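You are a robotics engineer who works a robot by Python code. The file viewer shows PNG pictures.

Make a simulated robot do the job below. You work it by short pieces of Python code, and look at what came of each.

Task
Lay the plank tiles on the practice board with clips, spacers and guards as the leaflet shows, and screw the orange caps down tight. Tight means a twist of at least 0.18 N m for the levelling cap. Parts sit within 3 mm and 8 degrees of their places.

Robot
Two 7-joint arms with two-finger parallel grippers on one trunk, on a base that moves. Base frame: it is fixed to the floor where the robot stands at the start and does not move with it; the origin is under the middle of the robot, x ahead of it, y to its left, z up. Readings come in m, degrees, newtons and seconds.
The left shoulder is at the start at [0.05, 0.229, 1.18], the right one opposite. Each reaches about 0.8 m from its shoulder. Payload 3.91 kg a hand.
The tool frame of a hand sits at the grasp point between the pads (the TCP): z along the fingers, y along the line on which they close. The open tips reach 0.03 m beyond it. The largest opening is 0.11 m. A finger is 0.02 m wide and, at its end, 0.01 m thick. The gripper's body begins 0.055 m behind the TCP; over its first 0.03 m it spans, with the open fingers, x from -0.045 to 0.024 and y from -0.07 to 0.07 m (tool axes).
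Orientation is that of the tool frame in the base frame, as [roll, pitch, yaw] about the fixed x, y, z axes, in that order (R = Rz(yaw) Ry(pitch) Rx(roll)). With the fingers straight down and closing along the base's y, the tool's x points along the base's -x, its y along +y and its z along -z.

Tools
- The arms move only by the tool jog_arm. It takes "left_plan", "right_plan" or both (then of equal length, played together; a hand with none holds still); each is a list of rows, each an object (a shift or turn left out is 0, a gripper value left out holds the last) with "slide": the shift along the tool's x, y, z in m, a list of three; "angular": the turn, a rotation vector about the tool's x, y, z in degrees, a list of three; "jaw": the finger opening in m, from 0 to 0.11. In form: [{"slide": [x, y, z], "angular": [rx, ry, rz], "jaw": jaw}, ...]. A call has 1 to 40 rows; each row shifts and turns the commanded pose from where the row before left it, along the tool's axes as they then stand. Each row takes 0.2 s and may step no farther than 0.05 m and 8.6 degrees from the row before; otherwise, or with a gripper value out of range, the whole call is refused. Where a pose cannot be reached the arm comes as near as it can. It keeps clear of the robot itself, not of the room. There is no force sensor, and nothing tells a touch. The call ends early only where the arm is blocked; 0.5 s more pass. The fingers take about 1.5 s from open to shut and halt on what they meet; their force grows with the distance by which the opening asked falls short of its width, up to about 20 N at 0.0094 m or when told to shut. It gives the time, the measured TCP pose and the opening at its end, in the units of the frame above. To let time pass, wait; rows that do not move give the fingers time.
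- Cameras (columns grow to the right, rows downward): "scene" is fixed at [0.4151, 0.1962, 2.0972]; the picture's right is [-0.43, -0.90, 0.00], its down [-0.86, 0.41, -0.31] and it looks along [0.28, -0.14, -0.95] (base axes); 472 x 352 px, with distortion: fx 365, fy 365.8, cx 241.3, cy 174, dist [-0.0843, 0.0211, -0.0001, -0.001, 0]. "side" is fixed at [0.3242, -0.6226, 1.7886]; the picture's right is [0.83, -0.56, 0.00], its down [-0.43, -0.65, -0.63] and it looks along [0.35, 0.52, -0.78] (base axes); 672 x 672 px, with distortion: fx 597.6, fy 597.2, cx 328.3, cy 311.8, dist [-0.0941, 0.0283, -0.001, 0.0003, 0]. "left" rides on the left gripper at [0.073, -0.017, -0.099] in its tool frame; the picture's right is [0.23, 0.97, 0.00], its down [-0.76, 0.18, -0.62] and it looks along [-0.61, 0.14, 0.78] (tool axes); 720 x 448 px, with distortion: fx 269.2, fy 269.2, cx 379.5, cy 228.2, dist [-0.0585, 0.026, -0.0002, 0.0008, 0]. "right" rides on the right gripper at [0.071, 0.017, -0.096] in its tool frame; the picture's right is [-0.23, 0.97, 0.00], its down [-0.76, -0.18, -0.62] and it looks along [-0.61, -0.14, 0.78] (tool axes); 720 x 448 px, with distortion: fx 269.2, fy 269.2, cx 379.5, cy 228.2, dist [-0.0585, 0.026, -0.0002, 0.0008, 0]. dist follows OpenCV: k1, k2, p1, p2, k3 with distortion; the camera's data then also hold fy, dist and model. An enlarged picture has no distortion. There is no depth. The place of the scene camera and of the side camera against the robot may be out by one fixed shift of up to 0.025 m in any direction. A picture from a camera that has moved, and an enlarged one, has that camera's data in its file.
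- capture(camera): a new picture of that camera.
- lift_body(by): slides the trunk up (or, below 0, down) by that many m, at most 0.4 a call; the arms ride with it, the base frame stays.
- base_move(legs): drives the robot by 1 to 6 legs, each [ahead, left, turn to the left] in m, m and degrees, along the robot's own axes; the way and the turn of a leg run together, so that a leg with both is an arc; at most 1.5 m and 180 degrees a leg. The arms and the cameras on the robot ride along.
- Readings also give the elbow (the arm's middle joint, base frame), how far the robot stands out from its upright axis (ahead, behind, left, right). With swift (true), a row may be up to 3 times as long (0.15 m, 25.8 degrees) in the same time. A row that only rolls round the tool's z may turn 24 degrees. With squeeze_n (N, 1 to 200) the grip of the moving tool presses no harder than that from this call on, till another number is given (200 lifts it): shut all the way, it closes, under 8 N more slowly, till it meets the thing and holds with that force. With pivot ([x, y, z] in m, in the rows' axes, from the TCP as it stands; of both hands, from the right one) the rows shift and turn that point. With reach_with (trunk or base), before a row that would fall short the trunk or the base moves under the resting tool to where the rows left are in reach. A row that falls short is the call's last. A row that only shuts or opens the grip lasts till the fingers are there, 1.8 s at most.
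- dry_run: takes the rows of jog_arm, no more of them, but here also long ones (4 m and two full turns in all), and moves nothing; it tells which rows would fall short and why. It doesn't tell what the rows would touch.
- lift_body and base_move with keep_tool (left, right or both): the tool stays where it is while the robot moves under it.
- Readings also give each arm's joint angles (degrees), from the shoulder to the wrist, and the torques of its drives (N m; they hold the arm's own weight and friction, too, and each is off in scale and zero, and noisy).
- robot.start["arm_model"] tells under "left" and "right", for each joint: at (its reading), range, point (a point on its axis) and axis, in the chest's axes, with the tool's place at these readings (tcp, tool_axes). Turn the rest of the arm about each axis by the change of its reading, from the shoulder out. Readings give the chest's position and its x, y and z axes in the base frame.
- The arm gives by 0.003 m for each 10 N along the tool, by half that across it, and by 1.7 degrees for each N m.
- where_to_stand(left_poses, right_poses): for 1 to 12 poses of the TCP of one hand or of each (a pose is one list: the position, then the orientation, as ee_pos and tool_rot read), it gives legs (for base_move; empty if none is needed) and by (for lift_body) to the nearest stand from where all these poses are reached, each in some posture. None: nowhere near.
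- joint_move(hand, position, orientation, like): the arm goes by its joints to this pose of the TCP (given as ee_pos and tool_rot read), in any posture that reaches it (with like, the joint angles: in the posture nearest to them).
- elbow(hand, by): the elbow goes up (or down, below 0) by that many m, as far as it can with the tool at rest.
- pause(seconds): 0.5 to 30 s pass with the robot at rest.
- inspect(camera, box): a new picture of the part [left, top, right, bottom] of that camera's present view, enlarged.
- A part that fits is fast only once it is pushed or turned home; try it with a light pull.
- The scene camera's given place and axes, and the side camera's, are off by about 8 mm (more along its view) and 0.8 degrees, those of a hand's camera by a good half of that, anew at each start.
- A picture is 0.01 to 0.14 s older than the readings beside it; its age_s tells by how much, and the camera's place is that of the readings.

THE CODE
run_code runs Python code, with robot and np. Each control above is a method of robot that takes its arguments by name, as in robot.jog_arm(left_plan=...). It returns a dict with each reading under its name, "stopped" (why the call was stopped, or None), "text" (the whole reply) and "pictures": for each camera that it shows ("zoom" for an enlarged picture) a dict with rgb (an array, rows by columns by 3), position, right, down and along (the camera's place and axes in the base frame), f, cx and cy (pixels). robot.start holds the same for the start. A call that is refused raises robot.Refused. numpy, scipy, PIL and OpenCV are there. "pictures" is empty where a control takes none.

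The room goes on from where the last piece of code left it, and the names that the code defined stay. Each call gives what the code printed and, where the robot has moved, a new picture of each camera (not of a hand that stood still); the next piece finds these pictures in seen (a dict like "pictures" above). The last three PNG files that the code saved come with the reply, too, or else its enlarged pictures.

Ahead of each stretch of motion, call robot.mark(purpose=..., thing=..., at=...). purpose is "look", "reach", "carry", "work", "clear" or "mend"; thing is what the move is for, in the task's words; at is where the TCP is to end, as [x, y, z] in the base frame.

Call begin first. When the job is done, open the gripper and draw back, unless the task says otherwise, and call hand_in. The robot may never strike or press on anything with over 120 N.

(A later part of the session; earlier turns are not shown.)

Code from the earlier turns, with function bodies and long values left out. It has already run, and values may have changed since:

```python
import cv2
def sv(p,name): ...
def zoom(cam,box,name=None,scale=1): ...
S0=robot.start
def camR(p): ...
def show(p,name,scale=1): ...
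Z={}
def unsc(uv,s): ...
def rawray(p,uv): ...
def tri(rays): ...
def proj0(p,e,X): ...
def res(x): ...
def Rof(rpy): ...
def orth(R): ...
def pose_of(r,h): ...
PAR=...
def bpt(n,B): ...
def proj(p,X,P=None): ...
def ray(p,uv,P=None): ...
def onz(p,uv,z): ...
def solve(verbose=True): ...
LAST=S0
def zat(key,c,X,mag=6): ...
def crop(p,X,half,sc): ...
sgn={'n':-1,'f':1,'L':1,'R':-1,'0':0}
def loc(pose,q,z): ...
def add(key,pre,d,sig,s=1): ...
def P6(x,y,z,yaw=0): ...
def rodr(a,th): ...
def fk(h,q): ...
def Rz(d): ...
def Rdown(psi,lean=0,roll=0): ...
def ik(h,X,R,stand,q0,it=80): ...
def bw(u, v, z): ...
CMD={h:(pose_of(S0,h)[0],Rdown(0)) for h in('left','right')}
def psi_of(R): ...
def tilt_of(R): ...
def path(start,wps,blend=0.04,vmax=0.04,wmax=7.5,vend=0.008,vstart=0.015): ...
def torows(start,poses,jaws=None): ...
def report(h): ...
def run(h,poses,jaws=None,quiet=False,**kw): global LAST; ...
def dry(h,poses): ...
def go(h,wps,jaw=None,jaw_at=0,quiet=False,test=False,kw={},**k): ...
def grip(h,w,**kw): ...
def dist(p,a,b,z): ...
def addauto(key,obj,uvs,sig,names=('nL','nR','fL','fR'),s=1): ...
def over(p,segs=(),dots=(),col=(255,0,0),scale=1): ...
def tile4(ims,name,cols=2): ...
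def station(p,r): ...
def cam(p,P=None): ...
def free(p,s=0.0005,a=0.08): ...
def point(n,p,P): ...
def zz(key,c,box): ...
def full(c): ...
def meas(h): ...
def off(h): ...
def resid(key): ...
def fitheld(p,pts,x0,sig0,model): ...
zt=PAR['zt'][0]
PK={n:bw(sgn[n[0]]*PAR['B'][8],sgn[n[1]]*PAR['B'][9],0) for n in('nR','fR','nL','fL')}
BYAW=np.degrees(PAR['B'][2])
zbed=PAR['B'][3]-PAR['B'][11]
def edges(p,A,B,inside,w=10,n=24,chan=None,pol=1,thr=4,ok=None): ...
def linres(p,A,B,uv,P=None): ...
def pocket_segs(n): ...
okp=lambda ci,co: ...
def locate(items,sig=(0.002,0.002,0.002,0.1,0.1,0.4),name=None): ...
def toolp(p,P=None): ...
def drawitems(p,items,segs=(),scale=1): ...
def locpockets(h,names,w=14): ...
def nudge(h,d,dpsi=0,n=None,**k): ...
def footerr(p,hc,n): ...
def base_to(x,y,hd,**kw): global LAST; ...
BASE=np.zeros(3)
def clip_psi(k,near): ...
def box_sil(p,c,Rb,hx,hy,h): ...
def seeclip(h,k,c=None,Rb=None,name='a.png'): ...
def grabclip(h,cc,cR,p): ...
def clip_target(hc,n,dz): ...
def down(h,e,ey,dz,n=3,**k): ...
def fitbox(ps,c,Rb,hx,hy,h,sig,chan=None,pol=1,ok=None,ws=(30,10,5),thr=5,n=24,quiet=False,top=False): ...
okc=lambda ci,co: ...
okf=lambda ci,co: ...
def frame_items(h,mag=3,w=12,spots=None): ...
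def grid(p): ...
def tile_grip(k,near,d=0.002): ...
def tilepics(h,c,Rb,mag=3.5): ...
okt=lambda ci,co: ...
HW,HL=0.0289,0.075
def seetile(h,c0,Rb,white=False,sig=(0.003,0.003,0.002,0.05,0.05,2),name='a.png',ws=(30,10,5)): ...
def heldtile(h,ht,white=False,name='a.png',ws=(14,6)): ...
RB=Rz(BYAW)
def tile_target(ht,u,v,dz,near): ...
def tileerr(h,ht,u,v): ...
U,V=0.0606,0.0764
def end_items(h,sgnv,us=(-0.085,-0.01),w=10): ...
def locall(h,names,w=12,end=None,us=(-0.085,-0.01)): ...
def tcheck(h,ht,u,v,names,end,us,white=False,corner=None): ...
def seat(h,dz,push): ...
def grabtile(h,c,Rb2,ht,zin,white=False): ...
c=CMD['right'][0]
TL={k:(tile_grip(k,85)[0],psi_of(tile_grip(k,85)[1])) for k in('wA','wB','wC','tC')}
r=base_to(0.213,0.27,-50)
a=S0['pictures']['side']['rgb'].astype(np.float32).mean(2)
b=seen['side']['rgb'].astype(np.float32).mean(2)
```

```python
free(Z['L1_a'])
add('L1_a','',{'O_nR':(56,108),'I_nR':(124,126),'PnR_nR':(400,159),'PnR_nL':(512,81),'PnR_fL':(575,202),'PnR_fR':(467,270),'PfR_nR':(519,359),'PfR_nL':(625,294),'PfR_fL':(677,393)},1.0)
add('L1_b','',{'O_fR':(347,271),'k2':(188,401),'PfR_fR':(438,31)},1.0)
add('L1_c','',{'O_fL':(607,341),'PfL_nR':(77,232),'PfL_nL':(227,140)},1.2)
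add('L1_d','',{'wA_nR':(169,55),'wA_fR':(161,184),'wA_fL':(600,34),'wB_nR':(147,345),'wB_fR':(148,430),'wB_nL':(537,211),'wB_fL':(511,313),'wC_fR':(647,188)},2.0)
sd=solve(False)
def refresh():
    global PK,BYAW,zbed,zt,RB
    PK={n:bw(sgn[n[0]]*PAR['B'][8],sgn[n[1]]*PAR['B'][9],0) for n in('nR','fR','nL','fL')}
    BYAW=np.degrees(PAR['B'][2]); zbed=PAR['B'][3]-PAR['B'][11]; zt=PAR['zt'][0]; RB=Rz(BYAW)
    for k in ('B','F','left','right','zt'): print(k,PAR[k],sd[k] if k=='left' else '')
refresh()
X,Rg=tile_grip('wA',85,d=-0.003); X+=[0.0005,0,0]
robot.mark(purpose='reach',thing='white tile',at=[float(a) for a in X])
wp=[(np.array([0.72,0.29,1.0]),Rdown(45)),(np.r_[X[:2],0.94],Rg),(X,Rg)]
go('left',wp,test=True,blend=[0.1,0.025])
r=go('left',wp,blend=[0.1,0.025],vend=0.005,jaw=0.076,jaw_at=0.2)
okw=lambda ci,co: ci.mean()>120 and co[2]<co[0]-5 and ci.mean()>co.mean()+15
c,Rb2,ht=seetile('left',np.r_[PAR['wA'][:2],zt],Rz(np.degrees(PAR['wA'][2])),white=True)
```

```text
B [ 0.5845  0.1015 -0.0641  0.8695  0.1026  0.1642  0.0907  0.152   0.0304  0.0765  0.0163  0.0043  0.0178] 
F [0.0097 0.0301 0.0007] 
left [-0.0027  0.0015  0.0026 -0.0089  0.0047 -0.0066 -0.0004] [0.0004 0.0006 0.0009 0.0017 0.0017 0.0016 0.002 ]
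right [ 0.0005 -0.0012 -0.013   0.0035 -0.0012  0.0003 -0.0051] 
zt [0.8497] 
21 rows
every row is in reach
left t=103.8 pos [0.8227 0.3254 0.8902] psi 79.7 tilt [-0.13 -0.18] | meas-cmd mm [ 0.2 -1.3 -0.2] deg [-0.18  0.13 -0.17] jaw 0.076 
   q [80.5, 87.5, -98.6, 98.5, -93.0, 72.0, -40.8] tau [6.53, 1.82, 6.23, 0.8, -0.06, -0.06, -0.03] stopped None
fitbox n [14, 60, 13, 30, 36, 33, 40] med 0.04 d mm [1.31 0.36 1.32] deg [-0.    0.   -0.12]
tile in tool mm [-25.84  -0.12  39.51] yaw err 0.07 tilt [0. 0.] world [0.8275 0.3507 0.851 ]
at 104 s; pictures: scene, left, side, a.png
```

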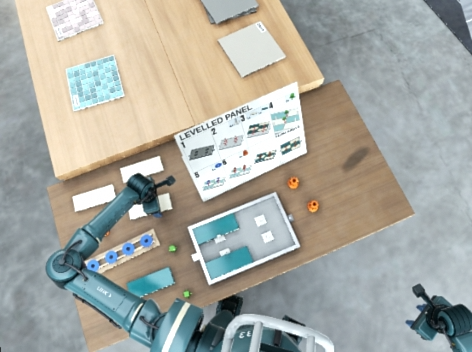

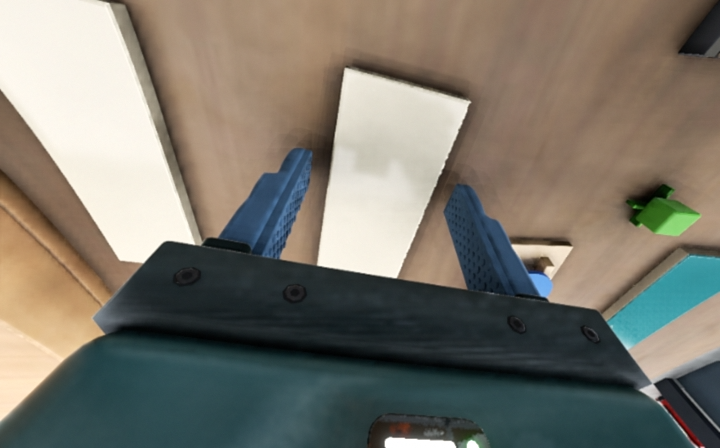

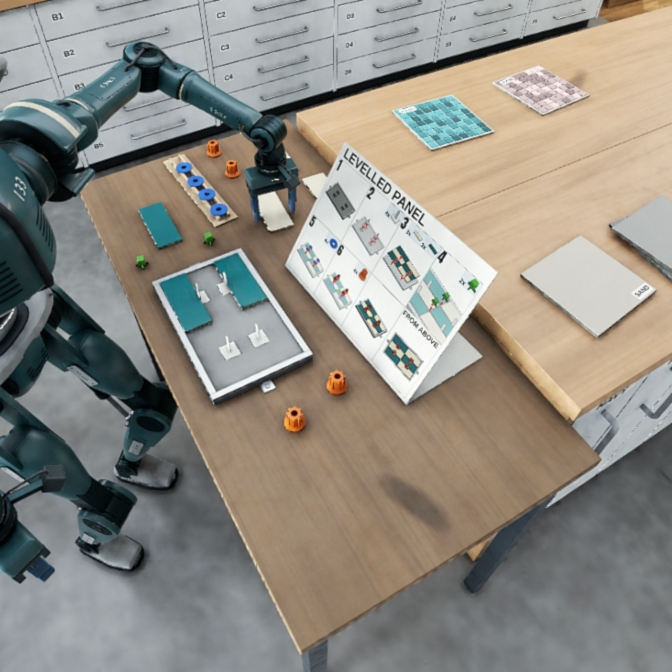

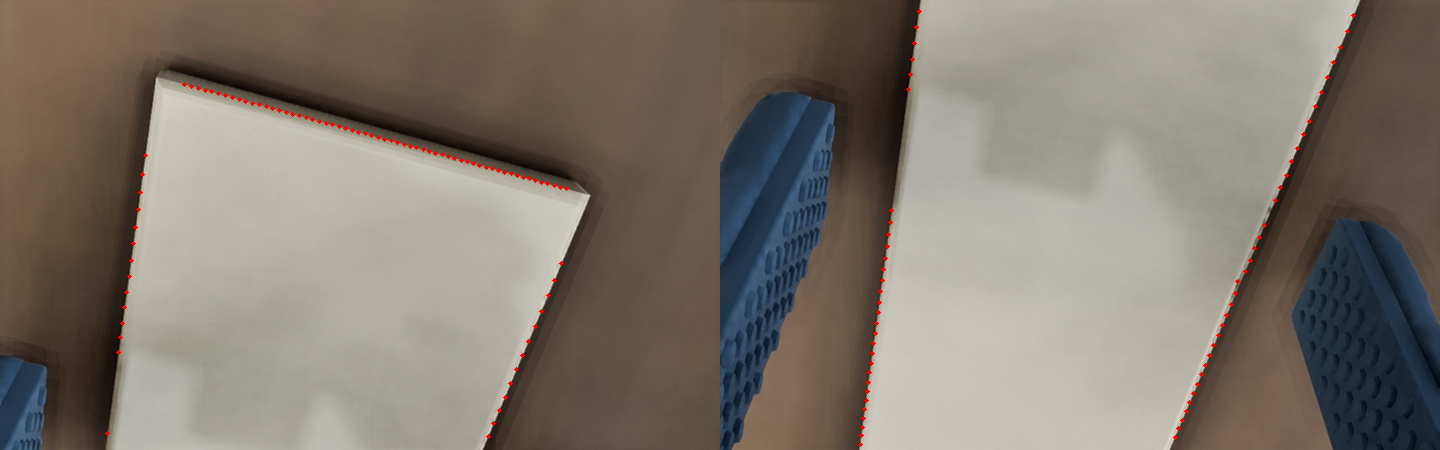

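```python
Z['L2_f']=Z['t1']; Z['L2_e']=Z['t0']; free(Z['L2_f'])
add('L2_f','',{'F_+-':(114,103),'F_++':(618,218),'F_-+':(573,315)},2.5)
add('L2_e','wA',{'fR':(157,77),'nR':(590,195)},3.0)
sd=solve(False); refresh(); resid('L2_f'); resid('L2_e')
HW=0.02905
c,Rb2,ht=seetile('left',c,Rb2,white=True,name=None)
c,Rb2,ht=grabtile('left',c,Rb2,ht,0.0345,white=True)
tile4([Z['t0']['rgb'],Z['t1']['rgb']],'a.png')
```

```text
B [ 0.5847  0.1017 -0.0647  0.8695  0.1027  0.1643  0.0907  0.1521  0.0304  0.0765  0.0163  0.0044  0.0178] 
F [0.0097 0.0301 0.0007] 
left [-0.0026  0.0015  0.0027 -0.0094  0.0044 -0.0061 -0.0007] [0.0003 0.0005 0.0008 0.0017 0.0014 0.0013 0.002 ]
right [ 0.0006 -0.0012 -0.0131  0.0036 -0.0016  0.0007 -0.0053] 
zt [0.8497] 
   L2_f F_+- [0.2 1. ]
   L2_f F_++ [ 1.3 -1.1]
   L2_f F_-+ [-1.4  1. ]
   L2_e wA_fR [2.5 0.3]
   L2_e wA_nR [-1.5 -1.2]
fitbox n [16, 60, 14, 35, 38, 33, 39] med 0.03 d mm [-0.36  0.05 -0.77] deg [-0.   -0.   -0.03]
tile in tool mm [-25.95   0.06  40.09] yaw err 0.05 tilt [-0.  0.] world [0.8272 0.3508 0.8502]
left t=105.1 pos [0.822  0.3271 0.8843] psi 79.7 tilt [-0.04 -0.2 ] | meas-cmd mm [-0.4  0.4 -0.5] deg [-0.2   0.04 -0.17] jaw 0.0576 
   q [79.8, 87.2, -98.9, 98.2, -93.2, 71.0, -40.8] tau [6.87, 2.13, 6.16, 0.58, -0.06, -0.09, -0.04] stopped None
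fitbox n [13, 60, 12, 27, 28, 25, 29] med 0.05 d mm [-0.55  1.43  0.14] deg [-0.   -0.    0.04]
tile in tool mm [-25.35   0.03  34.46] yaw err 0.07 tilt [-0.  0.] world [0.8266 0.3522 0.8504]
at 105 s; pictures: scene, left, side, a.png
```

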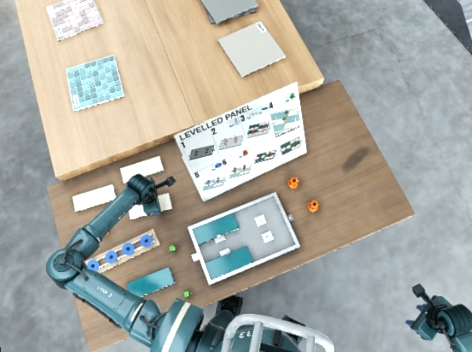

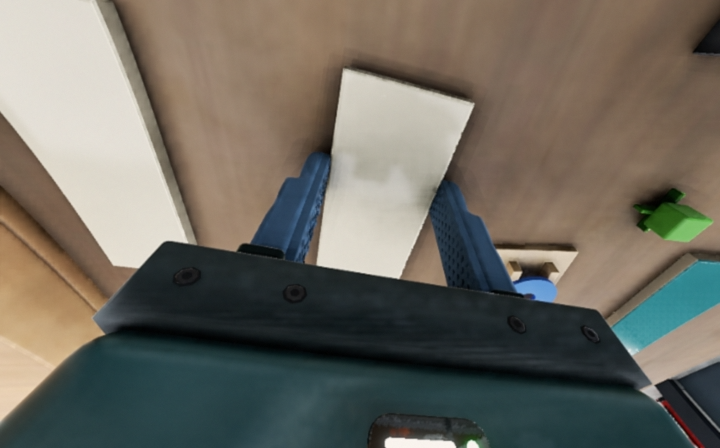

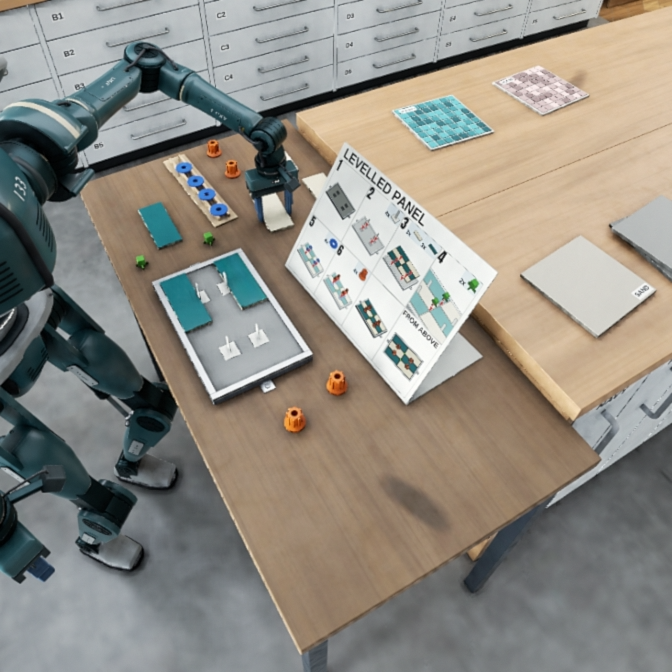

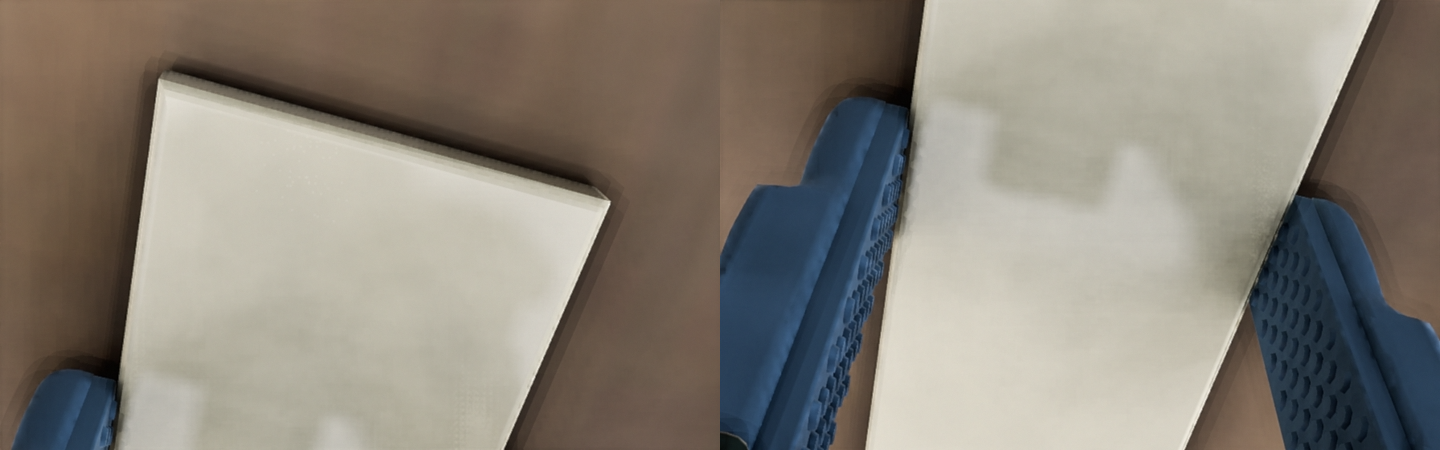

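```python
def tcorners(p,ht):
    t,R=toolp(p); s=np.sign((ht[1][:,1])[0])
    return [proj(p,t+R@(ht[0]+ht[1]@np.array([a*HW,s*HL,z]))).round(1) for z in(0.007,0) for a in(1,-1)]
print(tcorners(Z['t0'],ht))
U,V=0.0608,0.0765
assert np.abs(np.array(sorted([tuple(q) for q in tcorners(Z['t0'],ht)[:2]]))-[(158,79),(611,202)]).max()<5
tg,Rt=tile_target(ht,U+0.0035,-V,0.0115,85); c=CMD['left'][0]
robot.mark(purpose='carry',thing='white tile',at=[float(a) for a in tg])
wp=[(np.r_[c[:2],0.95],CMD['left'][1]),(np.array([0.715,0.31,0.97]),Rdown(82)),(np.array([0.665,0.14,0.975]),Rdown(85)),(np.r_[tg[:2]+[0.002,0],0.97],Rt),(tg,Rt)]
go('left',wp,test=True,blend=[0.03,0.05,0.1,0.025],vmax=0.035)
r=go('left',wp,blend=[0.03,0.05,0.1,0.025],vend=0.004,vstart=0.008,vmax=0.035)
ps,items=locall('left',['nR'],w=16,end=-1,us=(-0.085,-0.0))
e,ey=tileerr('left',ht,U,-V)
def tview(h,ht,name='a.png',extra=()):
    t,R=meas(h); p0=full(h); t,R=toolp(p0); s=np.sign((ht[1][:,1])[0]); W=lambda a,b,z: t+R@(ht[0]+ht[1]@np.array([a*HW,s*b*HL,z]))
    ims=[]
    for X in [W(0.6,0.93,0.005),W(-0.6,0.93,0.005)]+list(extra):
        p=zat('tv',h,X); ims.append(over(p,dots=[W(a,1,z) for a in(1,-1) for z in(0,0.007)]+[W(a,b,0.007) for a in(1,-1) for b in np.linspace(-0.6,0.8,8)]))
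    tile4(ims,name)
tview('left',ht)
```

```text
[array([158.1,  77.6]), array([610.9, 201.4]), array([164.1,  68.8]), array([596.2, 187.7])]
18 rows
every row is in reach
left t=109.0 pos [ 0.6435 -0.0063  0.9094] psi 86.0 tilt [-0.08  0.31] | meas-cmd mm [ 1.2 -2.2 -1.7] deg [ 0.31  0.08 -0.22] jaw 0.0576 
   q [82.1, 33.7, -93.3, 90.6, -96.7, 82.6, 11.6] tau [15.18, -0.02, 6.92, 0.98, -0.1, -0.04, -0.03] stopped None
locate: n 126 med|r| 0.11 d mm [-0.66 -0.14  0.  ] deg [-0.   -0.01  0.08] sd [0.06 0.11 0.13]
  edge res [(7, -0.6), (24, -0.2), (18, -0.0), (15, -0.1), (16, -0.1), (16, 0.1), (30, -0.1)]
tile to go (board axes) mm [ -4.26   1.16 -10.07] yaw 0.16 tilt [-0.01 -0.4 ]
at 109 s; pictures: scene, left, side, a.png
```

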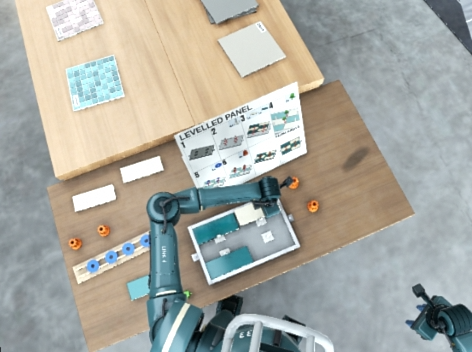

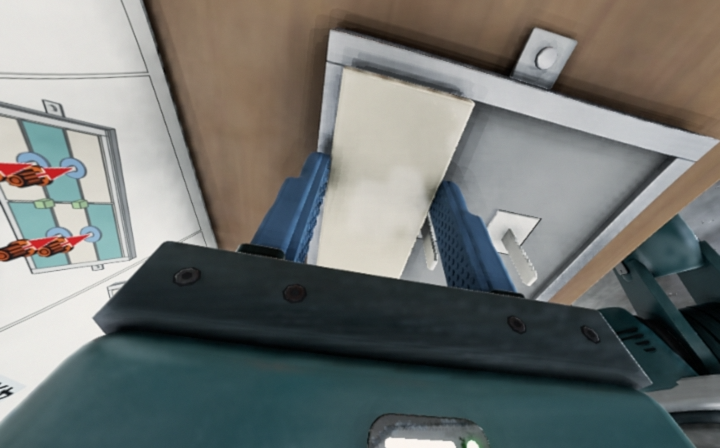

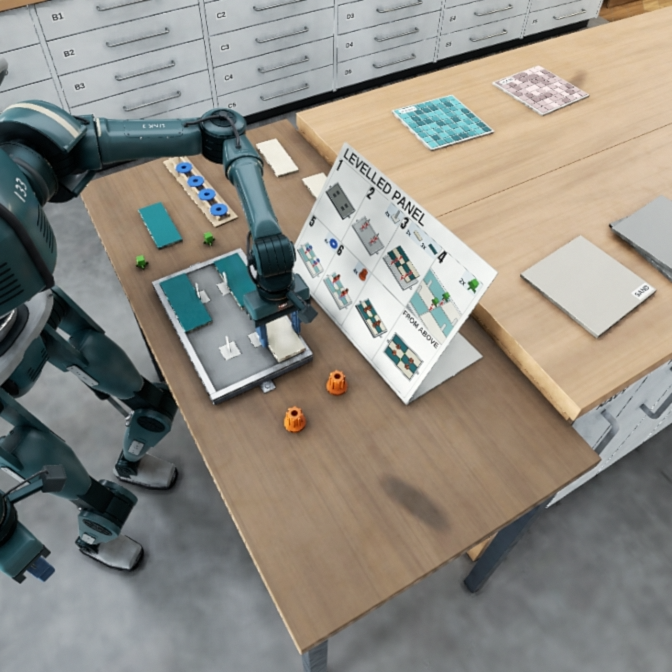

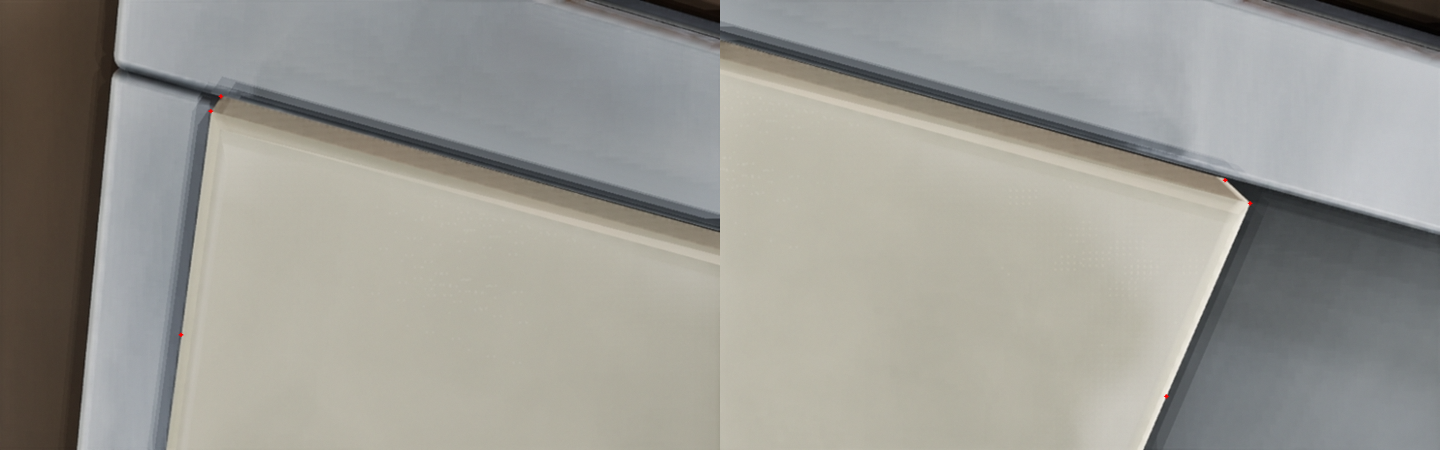

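```python
def wcheck(h,ht,u,v,names,end,us,extra=()):
    ps,items=locall(h,names,end=end,us=us); e,ey=tileerr(h,ht,u,v); tview(h,ht,extra=extra); return e,ey
r=down('left',RB[:2,:2]@[-0.0035,0.0006],0.1,-0.005)
e,ey=wcheck('left',ht,U,-V,['nR'],-1,(-0.085,0))
```

```text
left t=109.8 pos [ 0.6397 -0.0048  0.9041] psi 86.5 tilt [ 0. -0.] | meas-cmd mm [ 0.8 -1.5 -2. ] deg [-0.   -0.    0.18] jaw 0.0576 
   q [81.7, 33.7, -93.5, 91.3, -97.2, 82.2, 12.7] tau [14.5, -0.67, 6.98, 0.78, -0.11, -0.04, -0.09] stopped None
locate: n 116 med|r| 0.10 d mm [-0.21  0.22  1.2 ] deg [ 0.1  -0.05  0.08] sd [0.06 0.12 0.13]
  edge res [(3, -0.6), (24, -0.2), (18, -0.0), (14, -0.1), (16, -0.1), (11, 0.1), (30, -0.1)]
tile to go (board axes) mm [-0.82  0.12 -6.16] yaw -0.33 tilt [-0.05 -0.31]
at 110 s; pictures: scene, left, side, a.png
```

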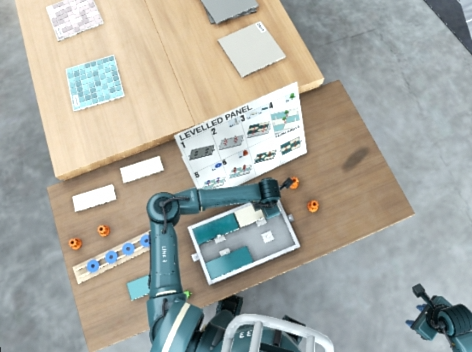

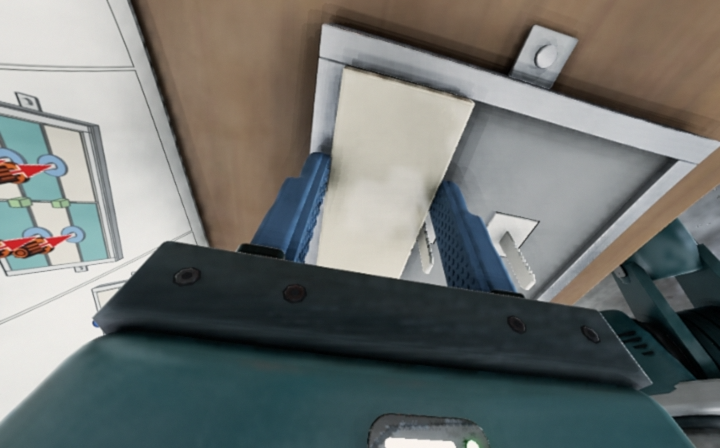

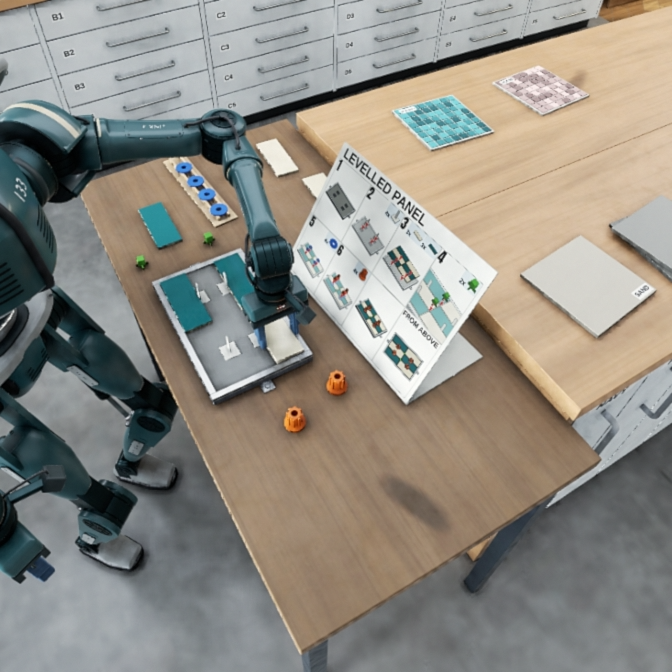

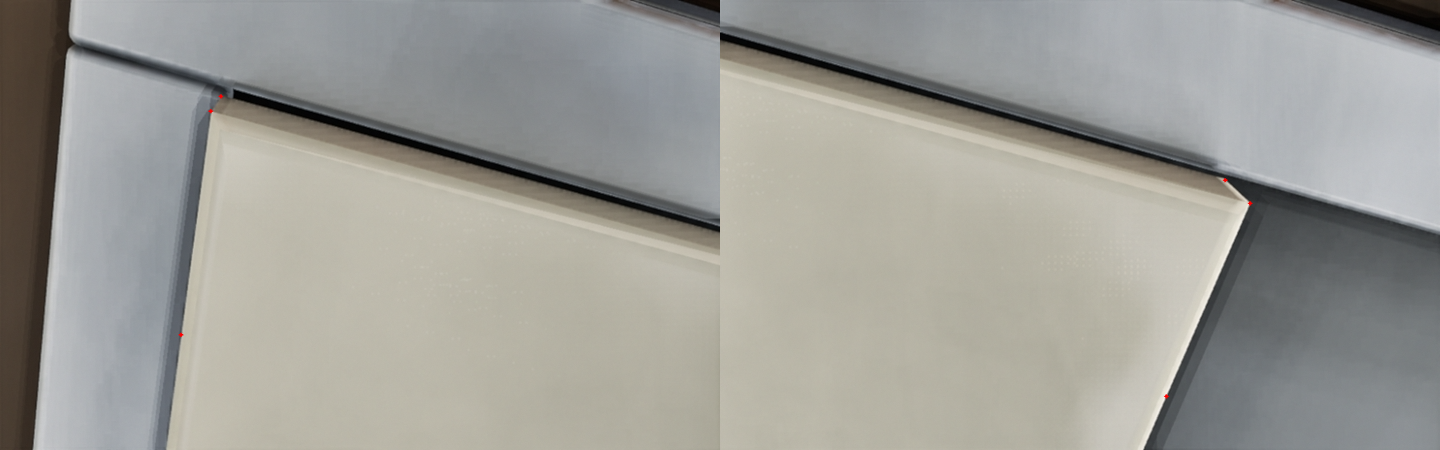

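```python
r=down('left',RB[:2,:2]@[-0.001,0.0003],-0.3,-0.0018)
e,ey=wcheck('left',ht,U,-V,['nR'],-1,(-0.085,0))
```

```text
left t=110.6 pos [ 0.6372 -0.0032  0.9052] psi 86.0 tilt [ 0.1  -0.01] | meas-cmd mm [-0.7 -0.2  0.9] deg [-0.01 -0.1  -0.02] jaw 0.0576 
   q [81.6, 33.6, -93.5, 91.5, -97.4, 82.1, 12.6] tau [14.8, -0.85, 6.91, 0.71, -0.11, -0.14, -0.06] stopped None
locate: n 120 med|r| 0.12 d mm [-0.58 -0.8  -0.25] deg [ 0.08  0.03 -0.  ] sd [0.06 0.11 0.12]
  edge res [(3, -0.8), (24, -0.2), (18, -0.1), (15, -0.0), (16, -0.0), (14, 0.2), (30, -0.1)]
tile to go (board axes) mm [ 0.68  0.3  -4.97] yaw 0.20 tilt [-0.07 -0.27]
at 111 s; pictures: scene, side, a.png
```

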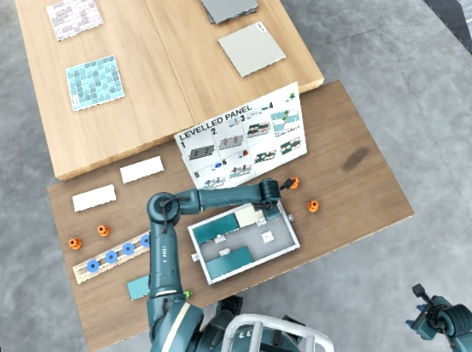

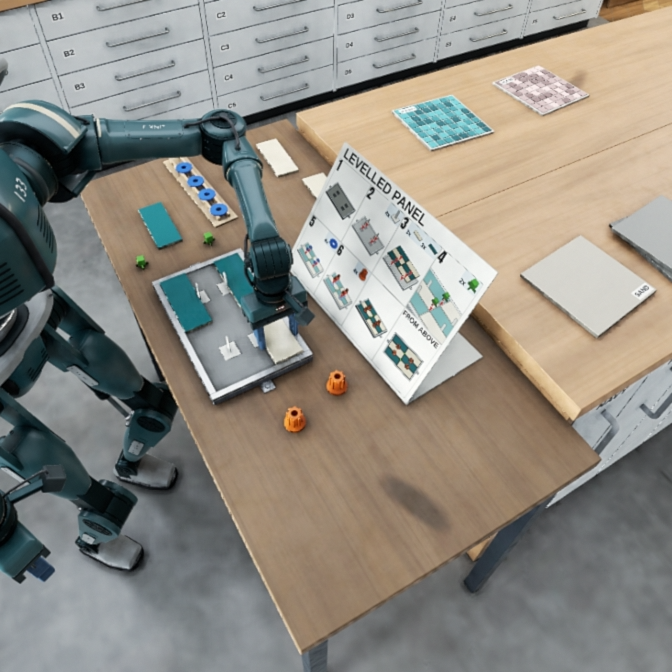

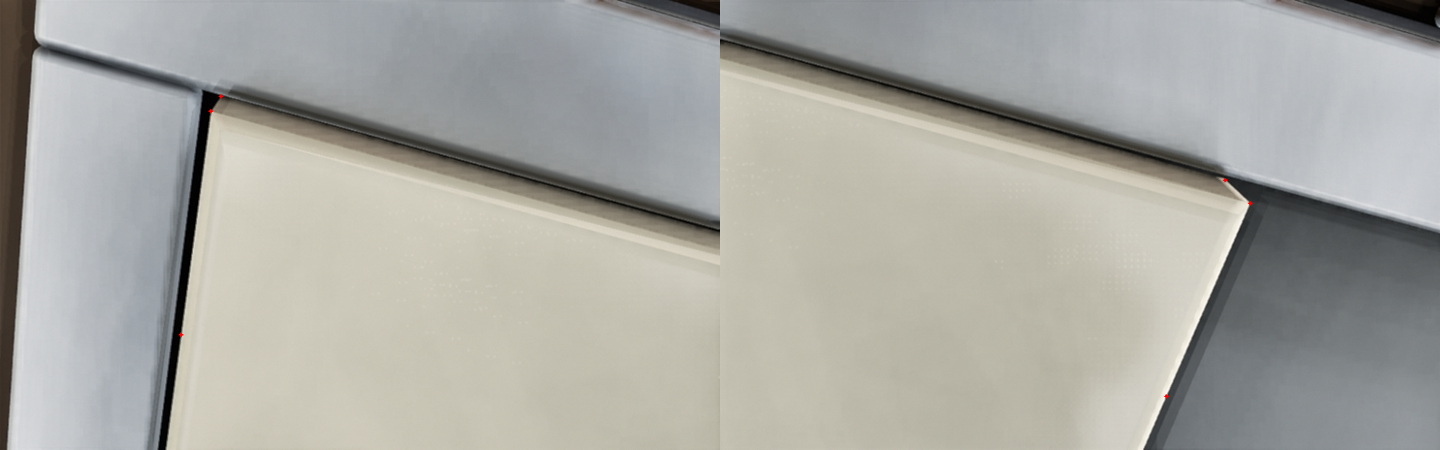

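```python
def steps(h,qs,dpsi=0,**k):
    t,R=CMD[h]; return run(h,[(t+RB@np.array(q)*1e-3,Rz(dpsi)@R) for q in qs],**k)
r=steps('left',[(0.2,0.7,-0.5),(0.3,0.7,-2.0),(0.3,0.6,-3.3),(0.8,0.0,-4.0),(1.3,-0.6,-4.2)],0.1)
e,ey=wcheck('left',ht,U,-V,['nR'],-1,(-0.085,0))
```

```text
left t=111.9 pos [ 0.6395 -0.0045  0.9015] psi 86.0 tilt [ 0.1  -0.01] | meas-cmd mm [ 0.4 -0.9  1.4] deg [-0.01 -0.1  -0.12] jaw 0.0576 
   q [81.2, 33.6, -93.7, 91.2, -97.6, 81.6, 12.3] tau [14.26, -0.27, 6.55, 0.69, -0.19, 0.02, -0.05] stopped None
locate: n 118 med|r| 0.08 d mm [-1.17 -0.27 -0.39] deg [0.03 0.   0.02] sd [0.05 0.11 0.11]
  edge res [(3, -0.7), (24, -0.2), (18, -0.1), (14, -0.1), (16, -0.0), (13, 0.1), (30, -0.1)]
tile to go (board axes) mm [-0.29  0.34 -1.6 ] yaw 0.21 tilt [-0.13 -0.23]
at 112 s; pictures: scene, left, side, a.png
```

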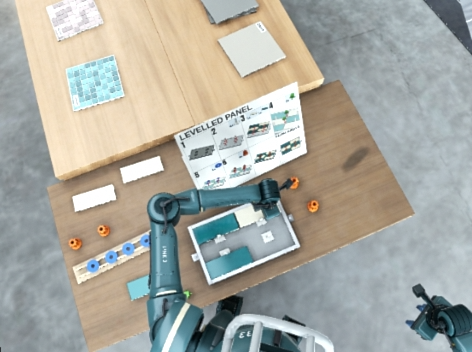

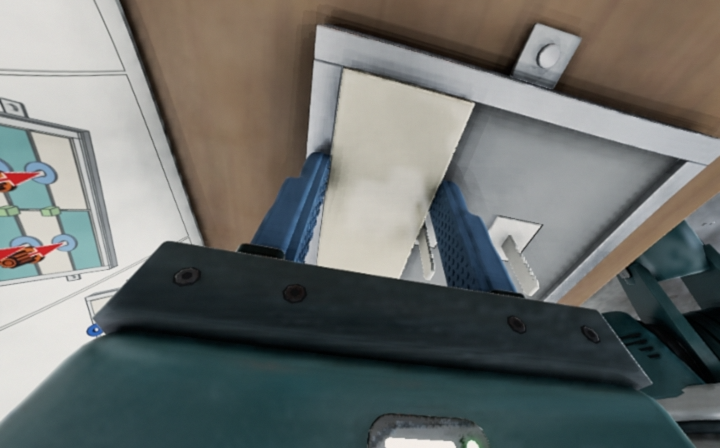

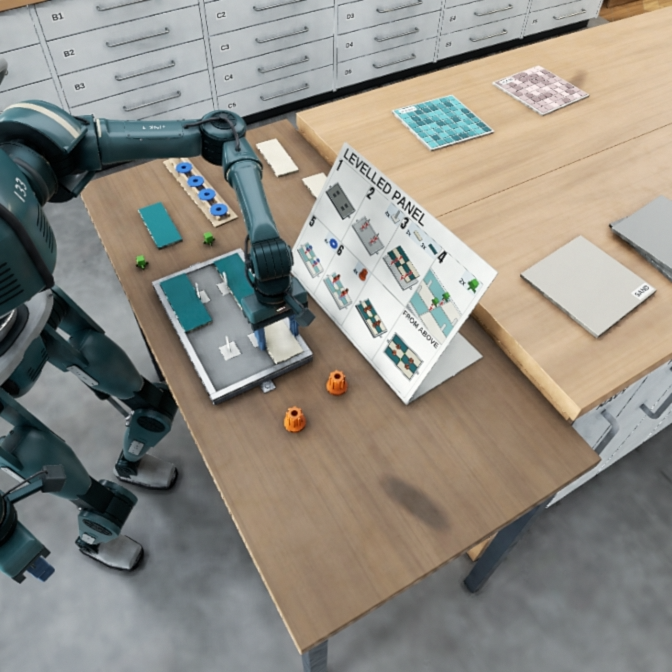

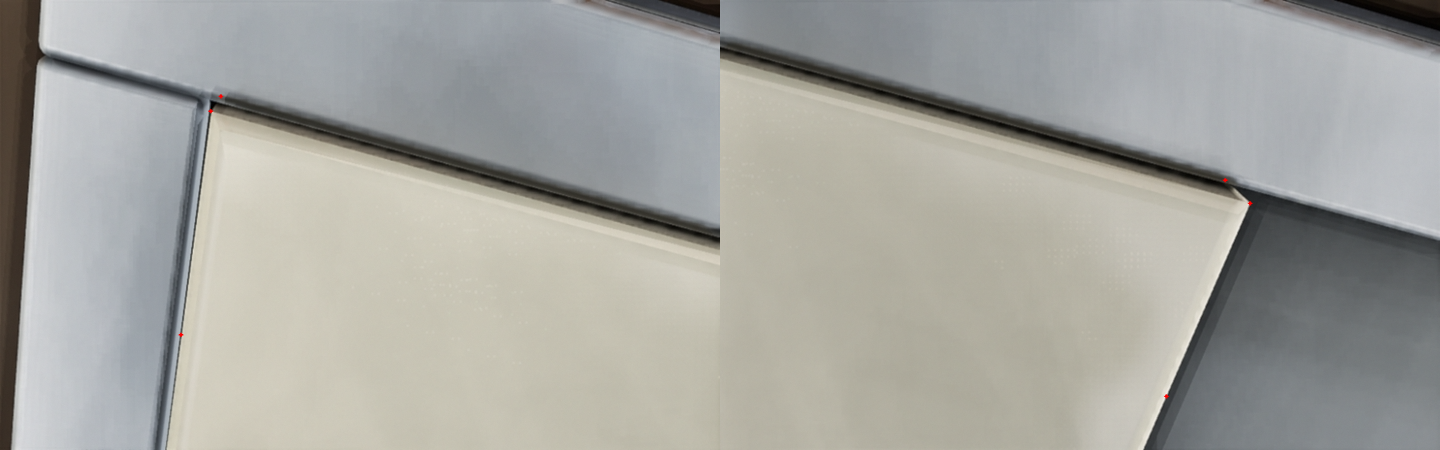

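```python
robot.mark(purpose='clear',thing='white tile',at=[0.64,0.0,0.97])
r=grip('left',0.074,quiet=True)
X,Rg=tile_grip('wB',85,d=0.001); X+=[0.001,0.0015,0]; c=CMD['left'][0]
robot.mark(purpose='reach',thing='white tile',at=[float(a) for a in X])
wp=[(np.r_[c[:2],0.97],CMD['left'][1]),(np.array([0.675,0.17,0.97]),Rdown(85)),(np.array([0.75,0.36,0.96]),Rdown(84)),(np.array([0.93,0.34,0.945]),Rg),(np.r_[X[:2],0.93],Rg),(X,Rg)]
go('left',wp,test=True,blend=[0.025,0.1,0.06,0.04,0.02])
r=go('left',wp,blend=[0.025,0.1,0.06,0.04,0.02],vend=0.005)
c,Rb2,ht=seetile('left',np.r_[PAR['wB'][:2],zt],Rz(np.degrees(PAR['wB'][2])),white=True)
show(zat('t','side',bw(0.03,-0.05,zbed)),'b.png')
```

```text
20 rows
every row is in reach
left t=117.4 pos [0.9658 0.3024 0.8877] psi 83.3 tilt [-0.02 -0.2 ] | meas-cmd mm [ 0.4 -1.8  1.3] deg [-0.2   0.02  0.05] jaw 0.0736 
   q [76.6, 63.8, -91.3, 49.8, -85.7, 76.0, -63.2] tau [11.25, 3.16, 4.79, -0.22, -0.06, -0.11, -0.03] stopped None
fitbox n [13, 60, 13, 31, 35, 30, 39] med 0.06 d mm [1.22 0.83 0.96] deg [-0.    0.   -0.08]
tile in tool mm [-24.4   -0.05  37.16] yaw err -0.12 tilt [0. 0.] world [0.9684 0.3274 0.8506]
at 117 s; pictures: scene, left, side, a.png, b.png
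```

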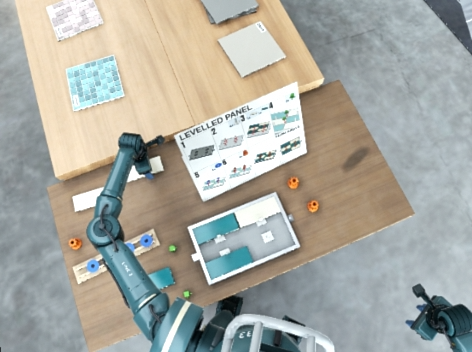

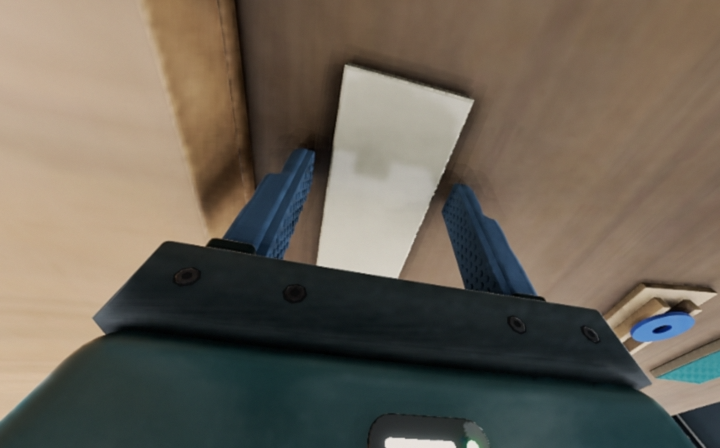

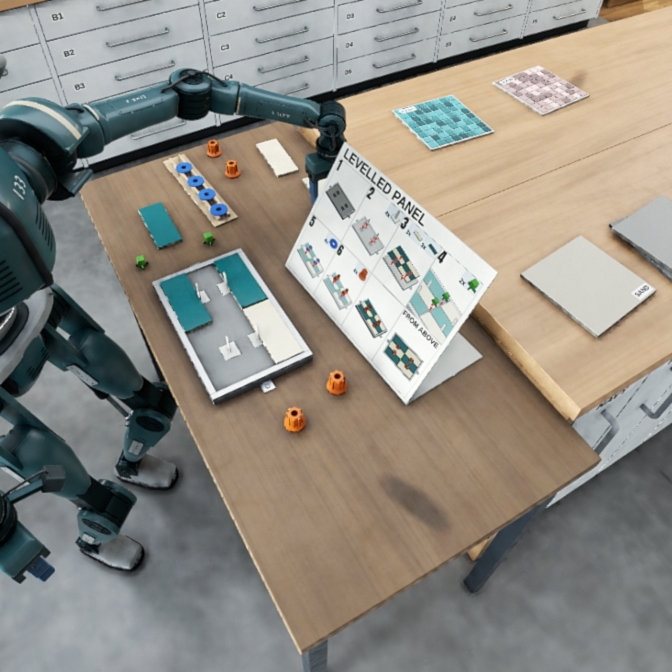

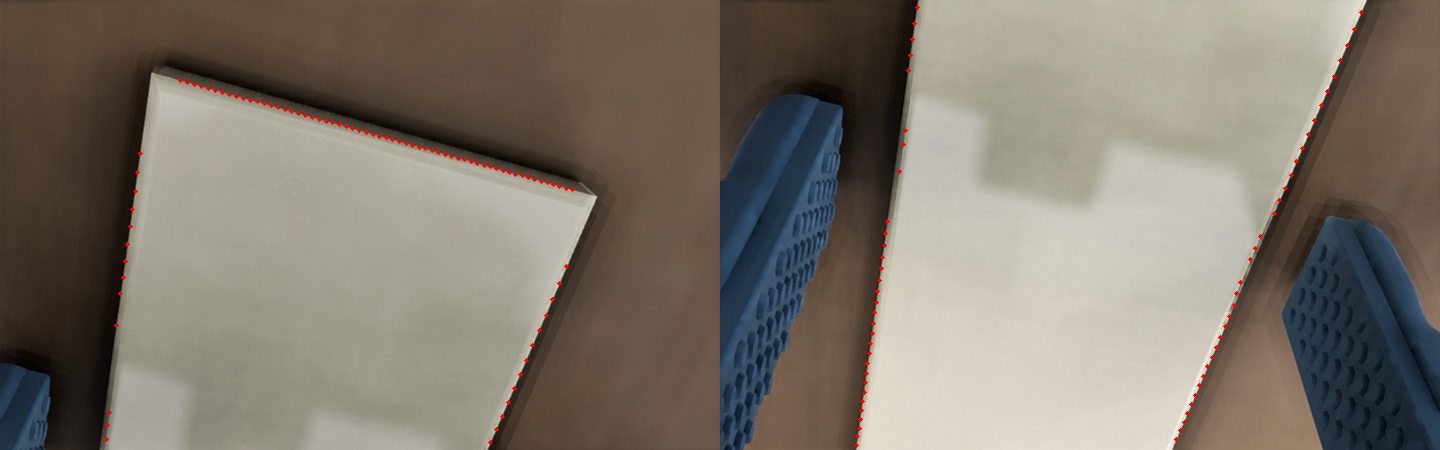

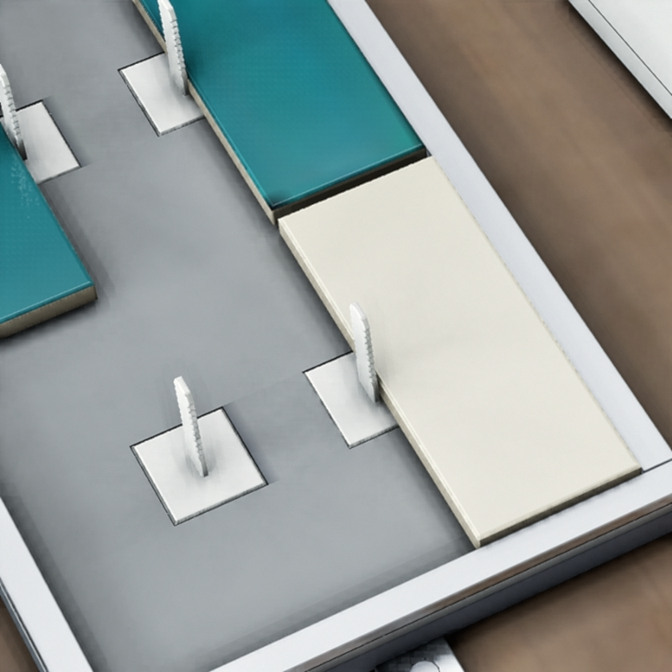

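```python
c,Rb2,ht=grabtile('left',c,Rb2,ht,0.0346,white=True)
assert 0.055<LAST['left_gripper_width']<0.059 and 0.033<ht[0][2]<0.0358
tg,Rt=tile_target(ht,-U-0.0035,-V,0.0115,85); tg+=[0,0.001,0]; c=CMD['left'][0]
robot.mark(purpose='carry',thing='white tile',at=[float(a) for a in tg])
wp=[(np.r_[c[:2],0.93],CMD['left'][1]),(np.array([0.93,0.34,0.95]),CMD['left'][1]),(np.array([0.745,0.35,0.97]),Rdown(84)),(np.array([0.63,0.15,0.975]),Rdown(85)),(np.r_[tg[:2]-[0.002,0],0.975],Rt),(tg,Rt)]
r=go('left',wp,blend=[0.02,0.04,0.06,0.1,0.025],vend=0.004,vstart=0.008,vmax=0.035)
e,ey=wcheck('left',ht,-U,-V,['fR'],-1,(-0.02,0.025))
```

```text
left t=118.6 pos [0.9647 0.3036 0.8845] psi 83.3 tilt [-0.02 -0.2 ] | meas-cmd mm [-0.7 -0.6  0.7] deg [-0.2   0.02  0.05] jaw 0.0576 
   q [76.2, 63.6, -91.3, 49.5, -85.6, 75.6, -63.3] tau [11.27, 3.07, 4.79, -0.23, -0.07, -0.06, -0.04] stopped None
fitbox n [11, 60, 12, 25, 28, 26, 29] med 0.06 d mm [-0.73  0.72 -0.61] deg [-0.   -0.   -0.05]
tile in tool mm [-24.73  -0.07  34.18] yaw err -0.18 tilt [-0.  0.] world [0.9677 0.3281 0.85  ]
left t=123.7 pos [0.5143 0.0036 0.9099] psi 86.6 tilt [0.01 0.1 ] | meas-cmd mm [ 0.3 -2.2 -1. ] deg [ 0.1  -0.01  0.13] jaw 0.0576 
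   q [80.6, 25.7, -94.9, 105.9, -100.7, 83.9, 35.8] tau [13.77, -0.6, 6.78, 1.35, -0.07, -0.01, -0.04] stopped None
locate: n 139 med|r| 0.30 d mm [ 0.53  0.58 -0.52] deg [-0.21  0.03 -0.16] sd [0.04 0.07 0.08]
  edge res [(14, -0.5), (1, 0.6), (13, 0.3), (23, -0.0), (16, 0.2), (16, 0.0), (14, -0.0), (12, 1.7), (30, 0.4)]
tile to go (board axes) mm [  3.16   0.91 -11.  ] yaw 0.02 tilt [-0.05 -0.09]
at 124 s; pictures: scene, left, side, a.png
```

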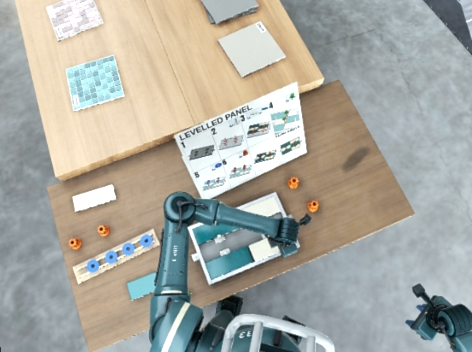

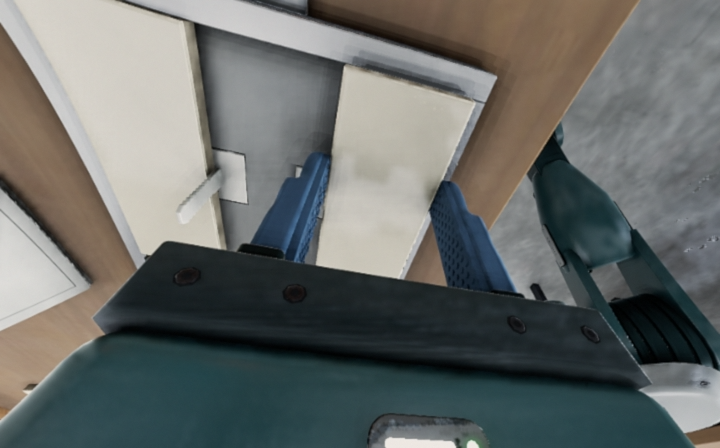

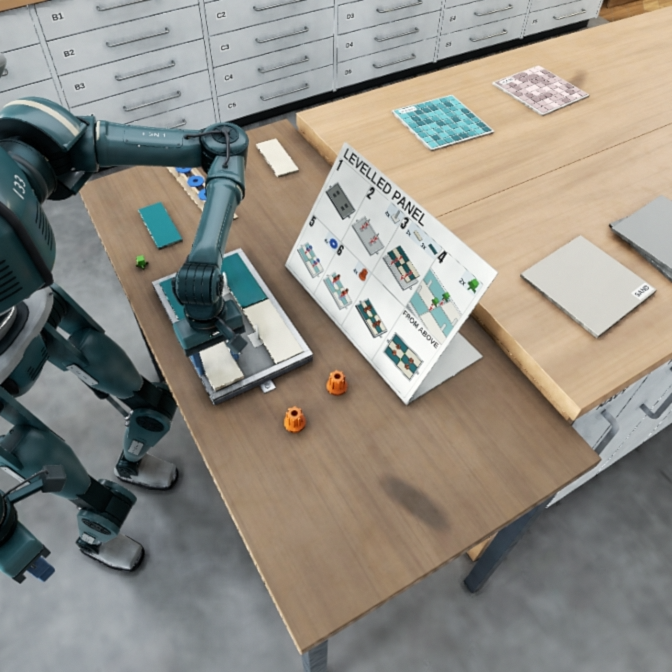

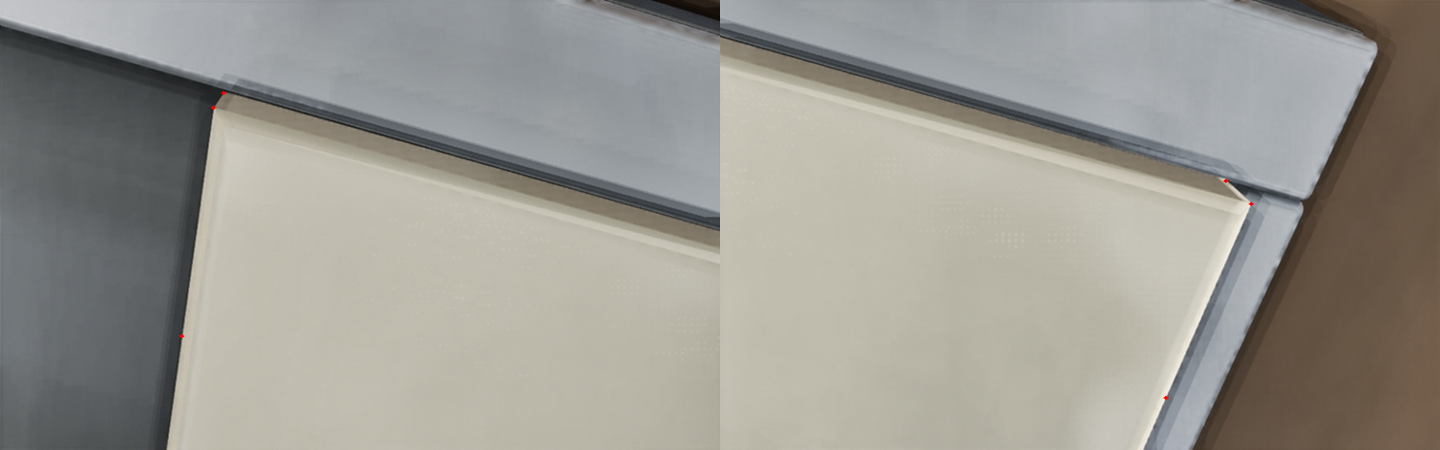

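```python
r=down('left',RB[:2,:2]@[0.003,0.0006],0,-0.006)
e,ey=wcheck('left',ht,-U,-V,['fR'],-1,(-0.02,0.025))
```

```text
left t=124.6 pos [0.5165 0.0053 0.9049] psi 86.6 tilt [ 0. -0.] | meas-cmd mm [-0.6 -0.9  0. ] deg [-0.   -0.    0.13] jaw 0.0576 
   q [80.1, 26.0, -95.3, 105.8, -101.4, 83.3, 35.4] tau [13.12, 0.03, 6.56, 1.66, -0.1, -0.02, -0.03] stopped None
locate: n 130 med|r| 0.28 d mm [-0.19 -0.31 -0.95] deg [-0.17  0.04 -0.11] sd [0.04 0.06 0.07]
  edge res [(14, -0.4), (2, 0.7), (13, 0.4), (15, -0.0), (16, 0.1), (16, 0.1), (14, 0.1), (10, 1.9), (30, 0.4)]
tile to go (board axes) mm [ 0.82 -0.48 -5.31] yaw 0.03 tilt [-0.06 -0.06]
at 125 s; pictures: scene, left, side, a.png
```

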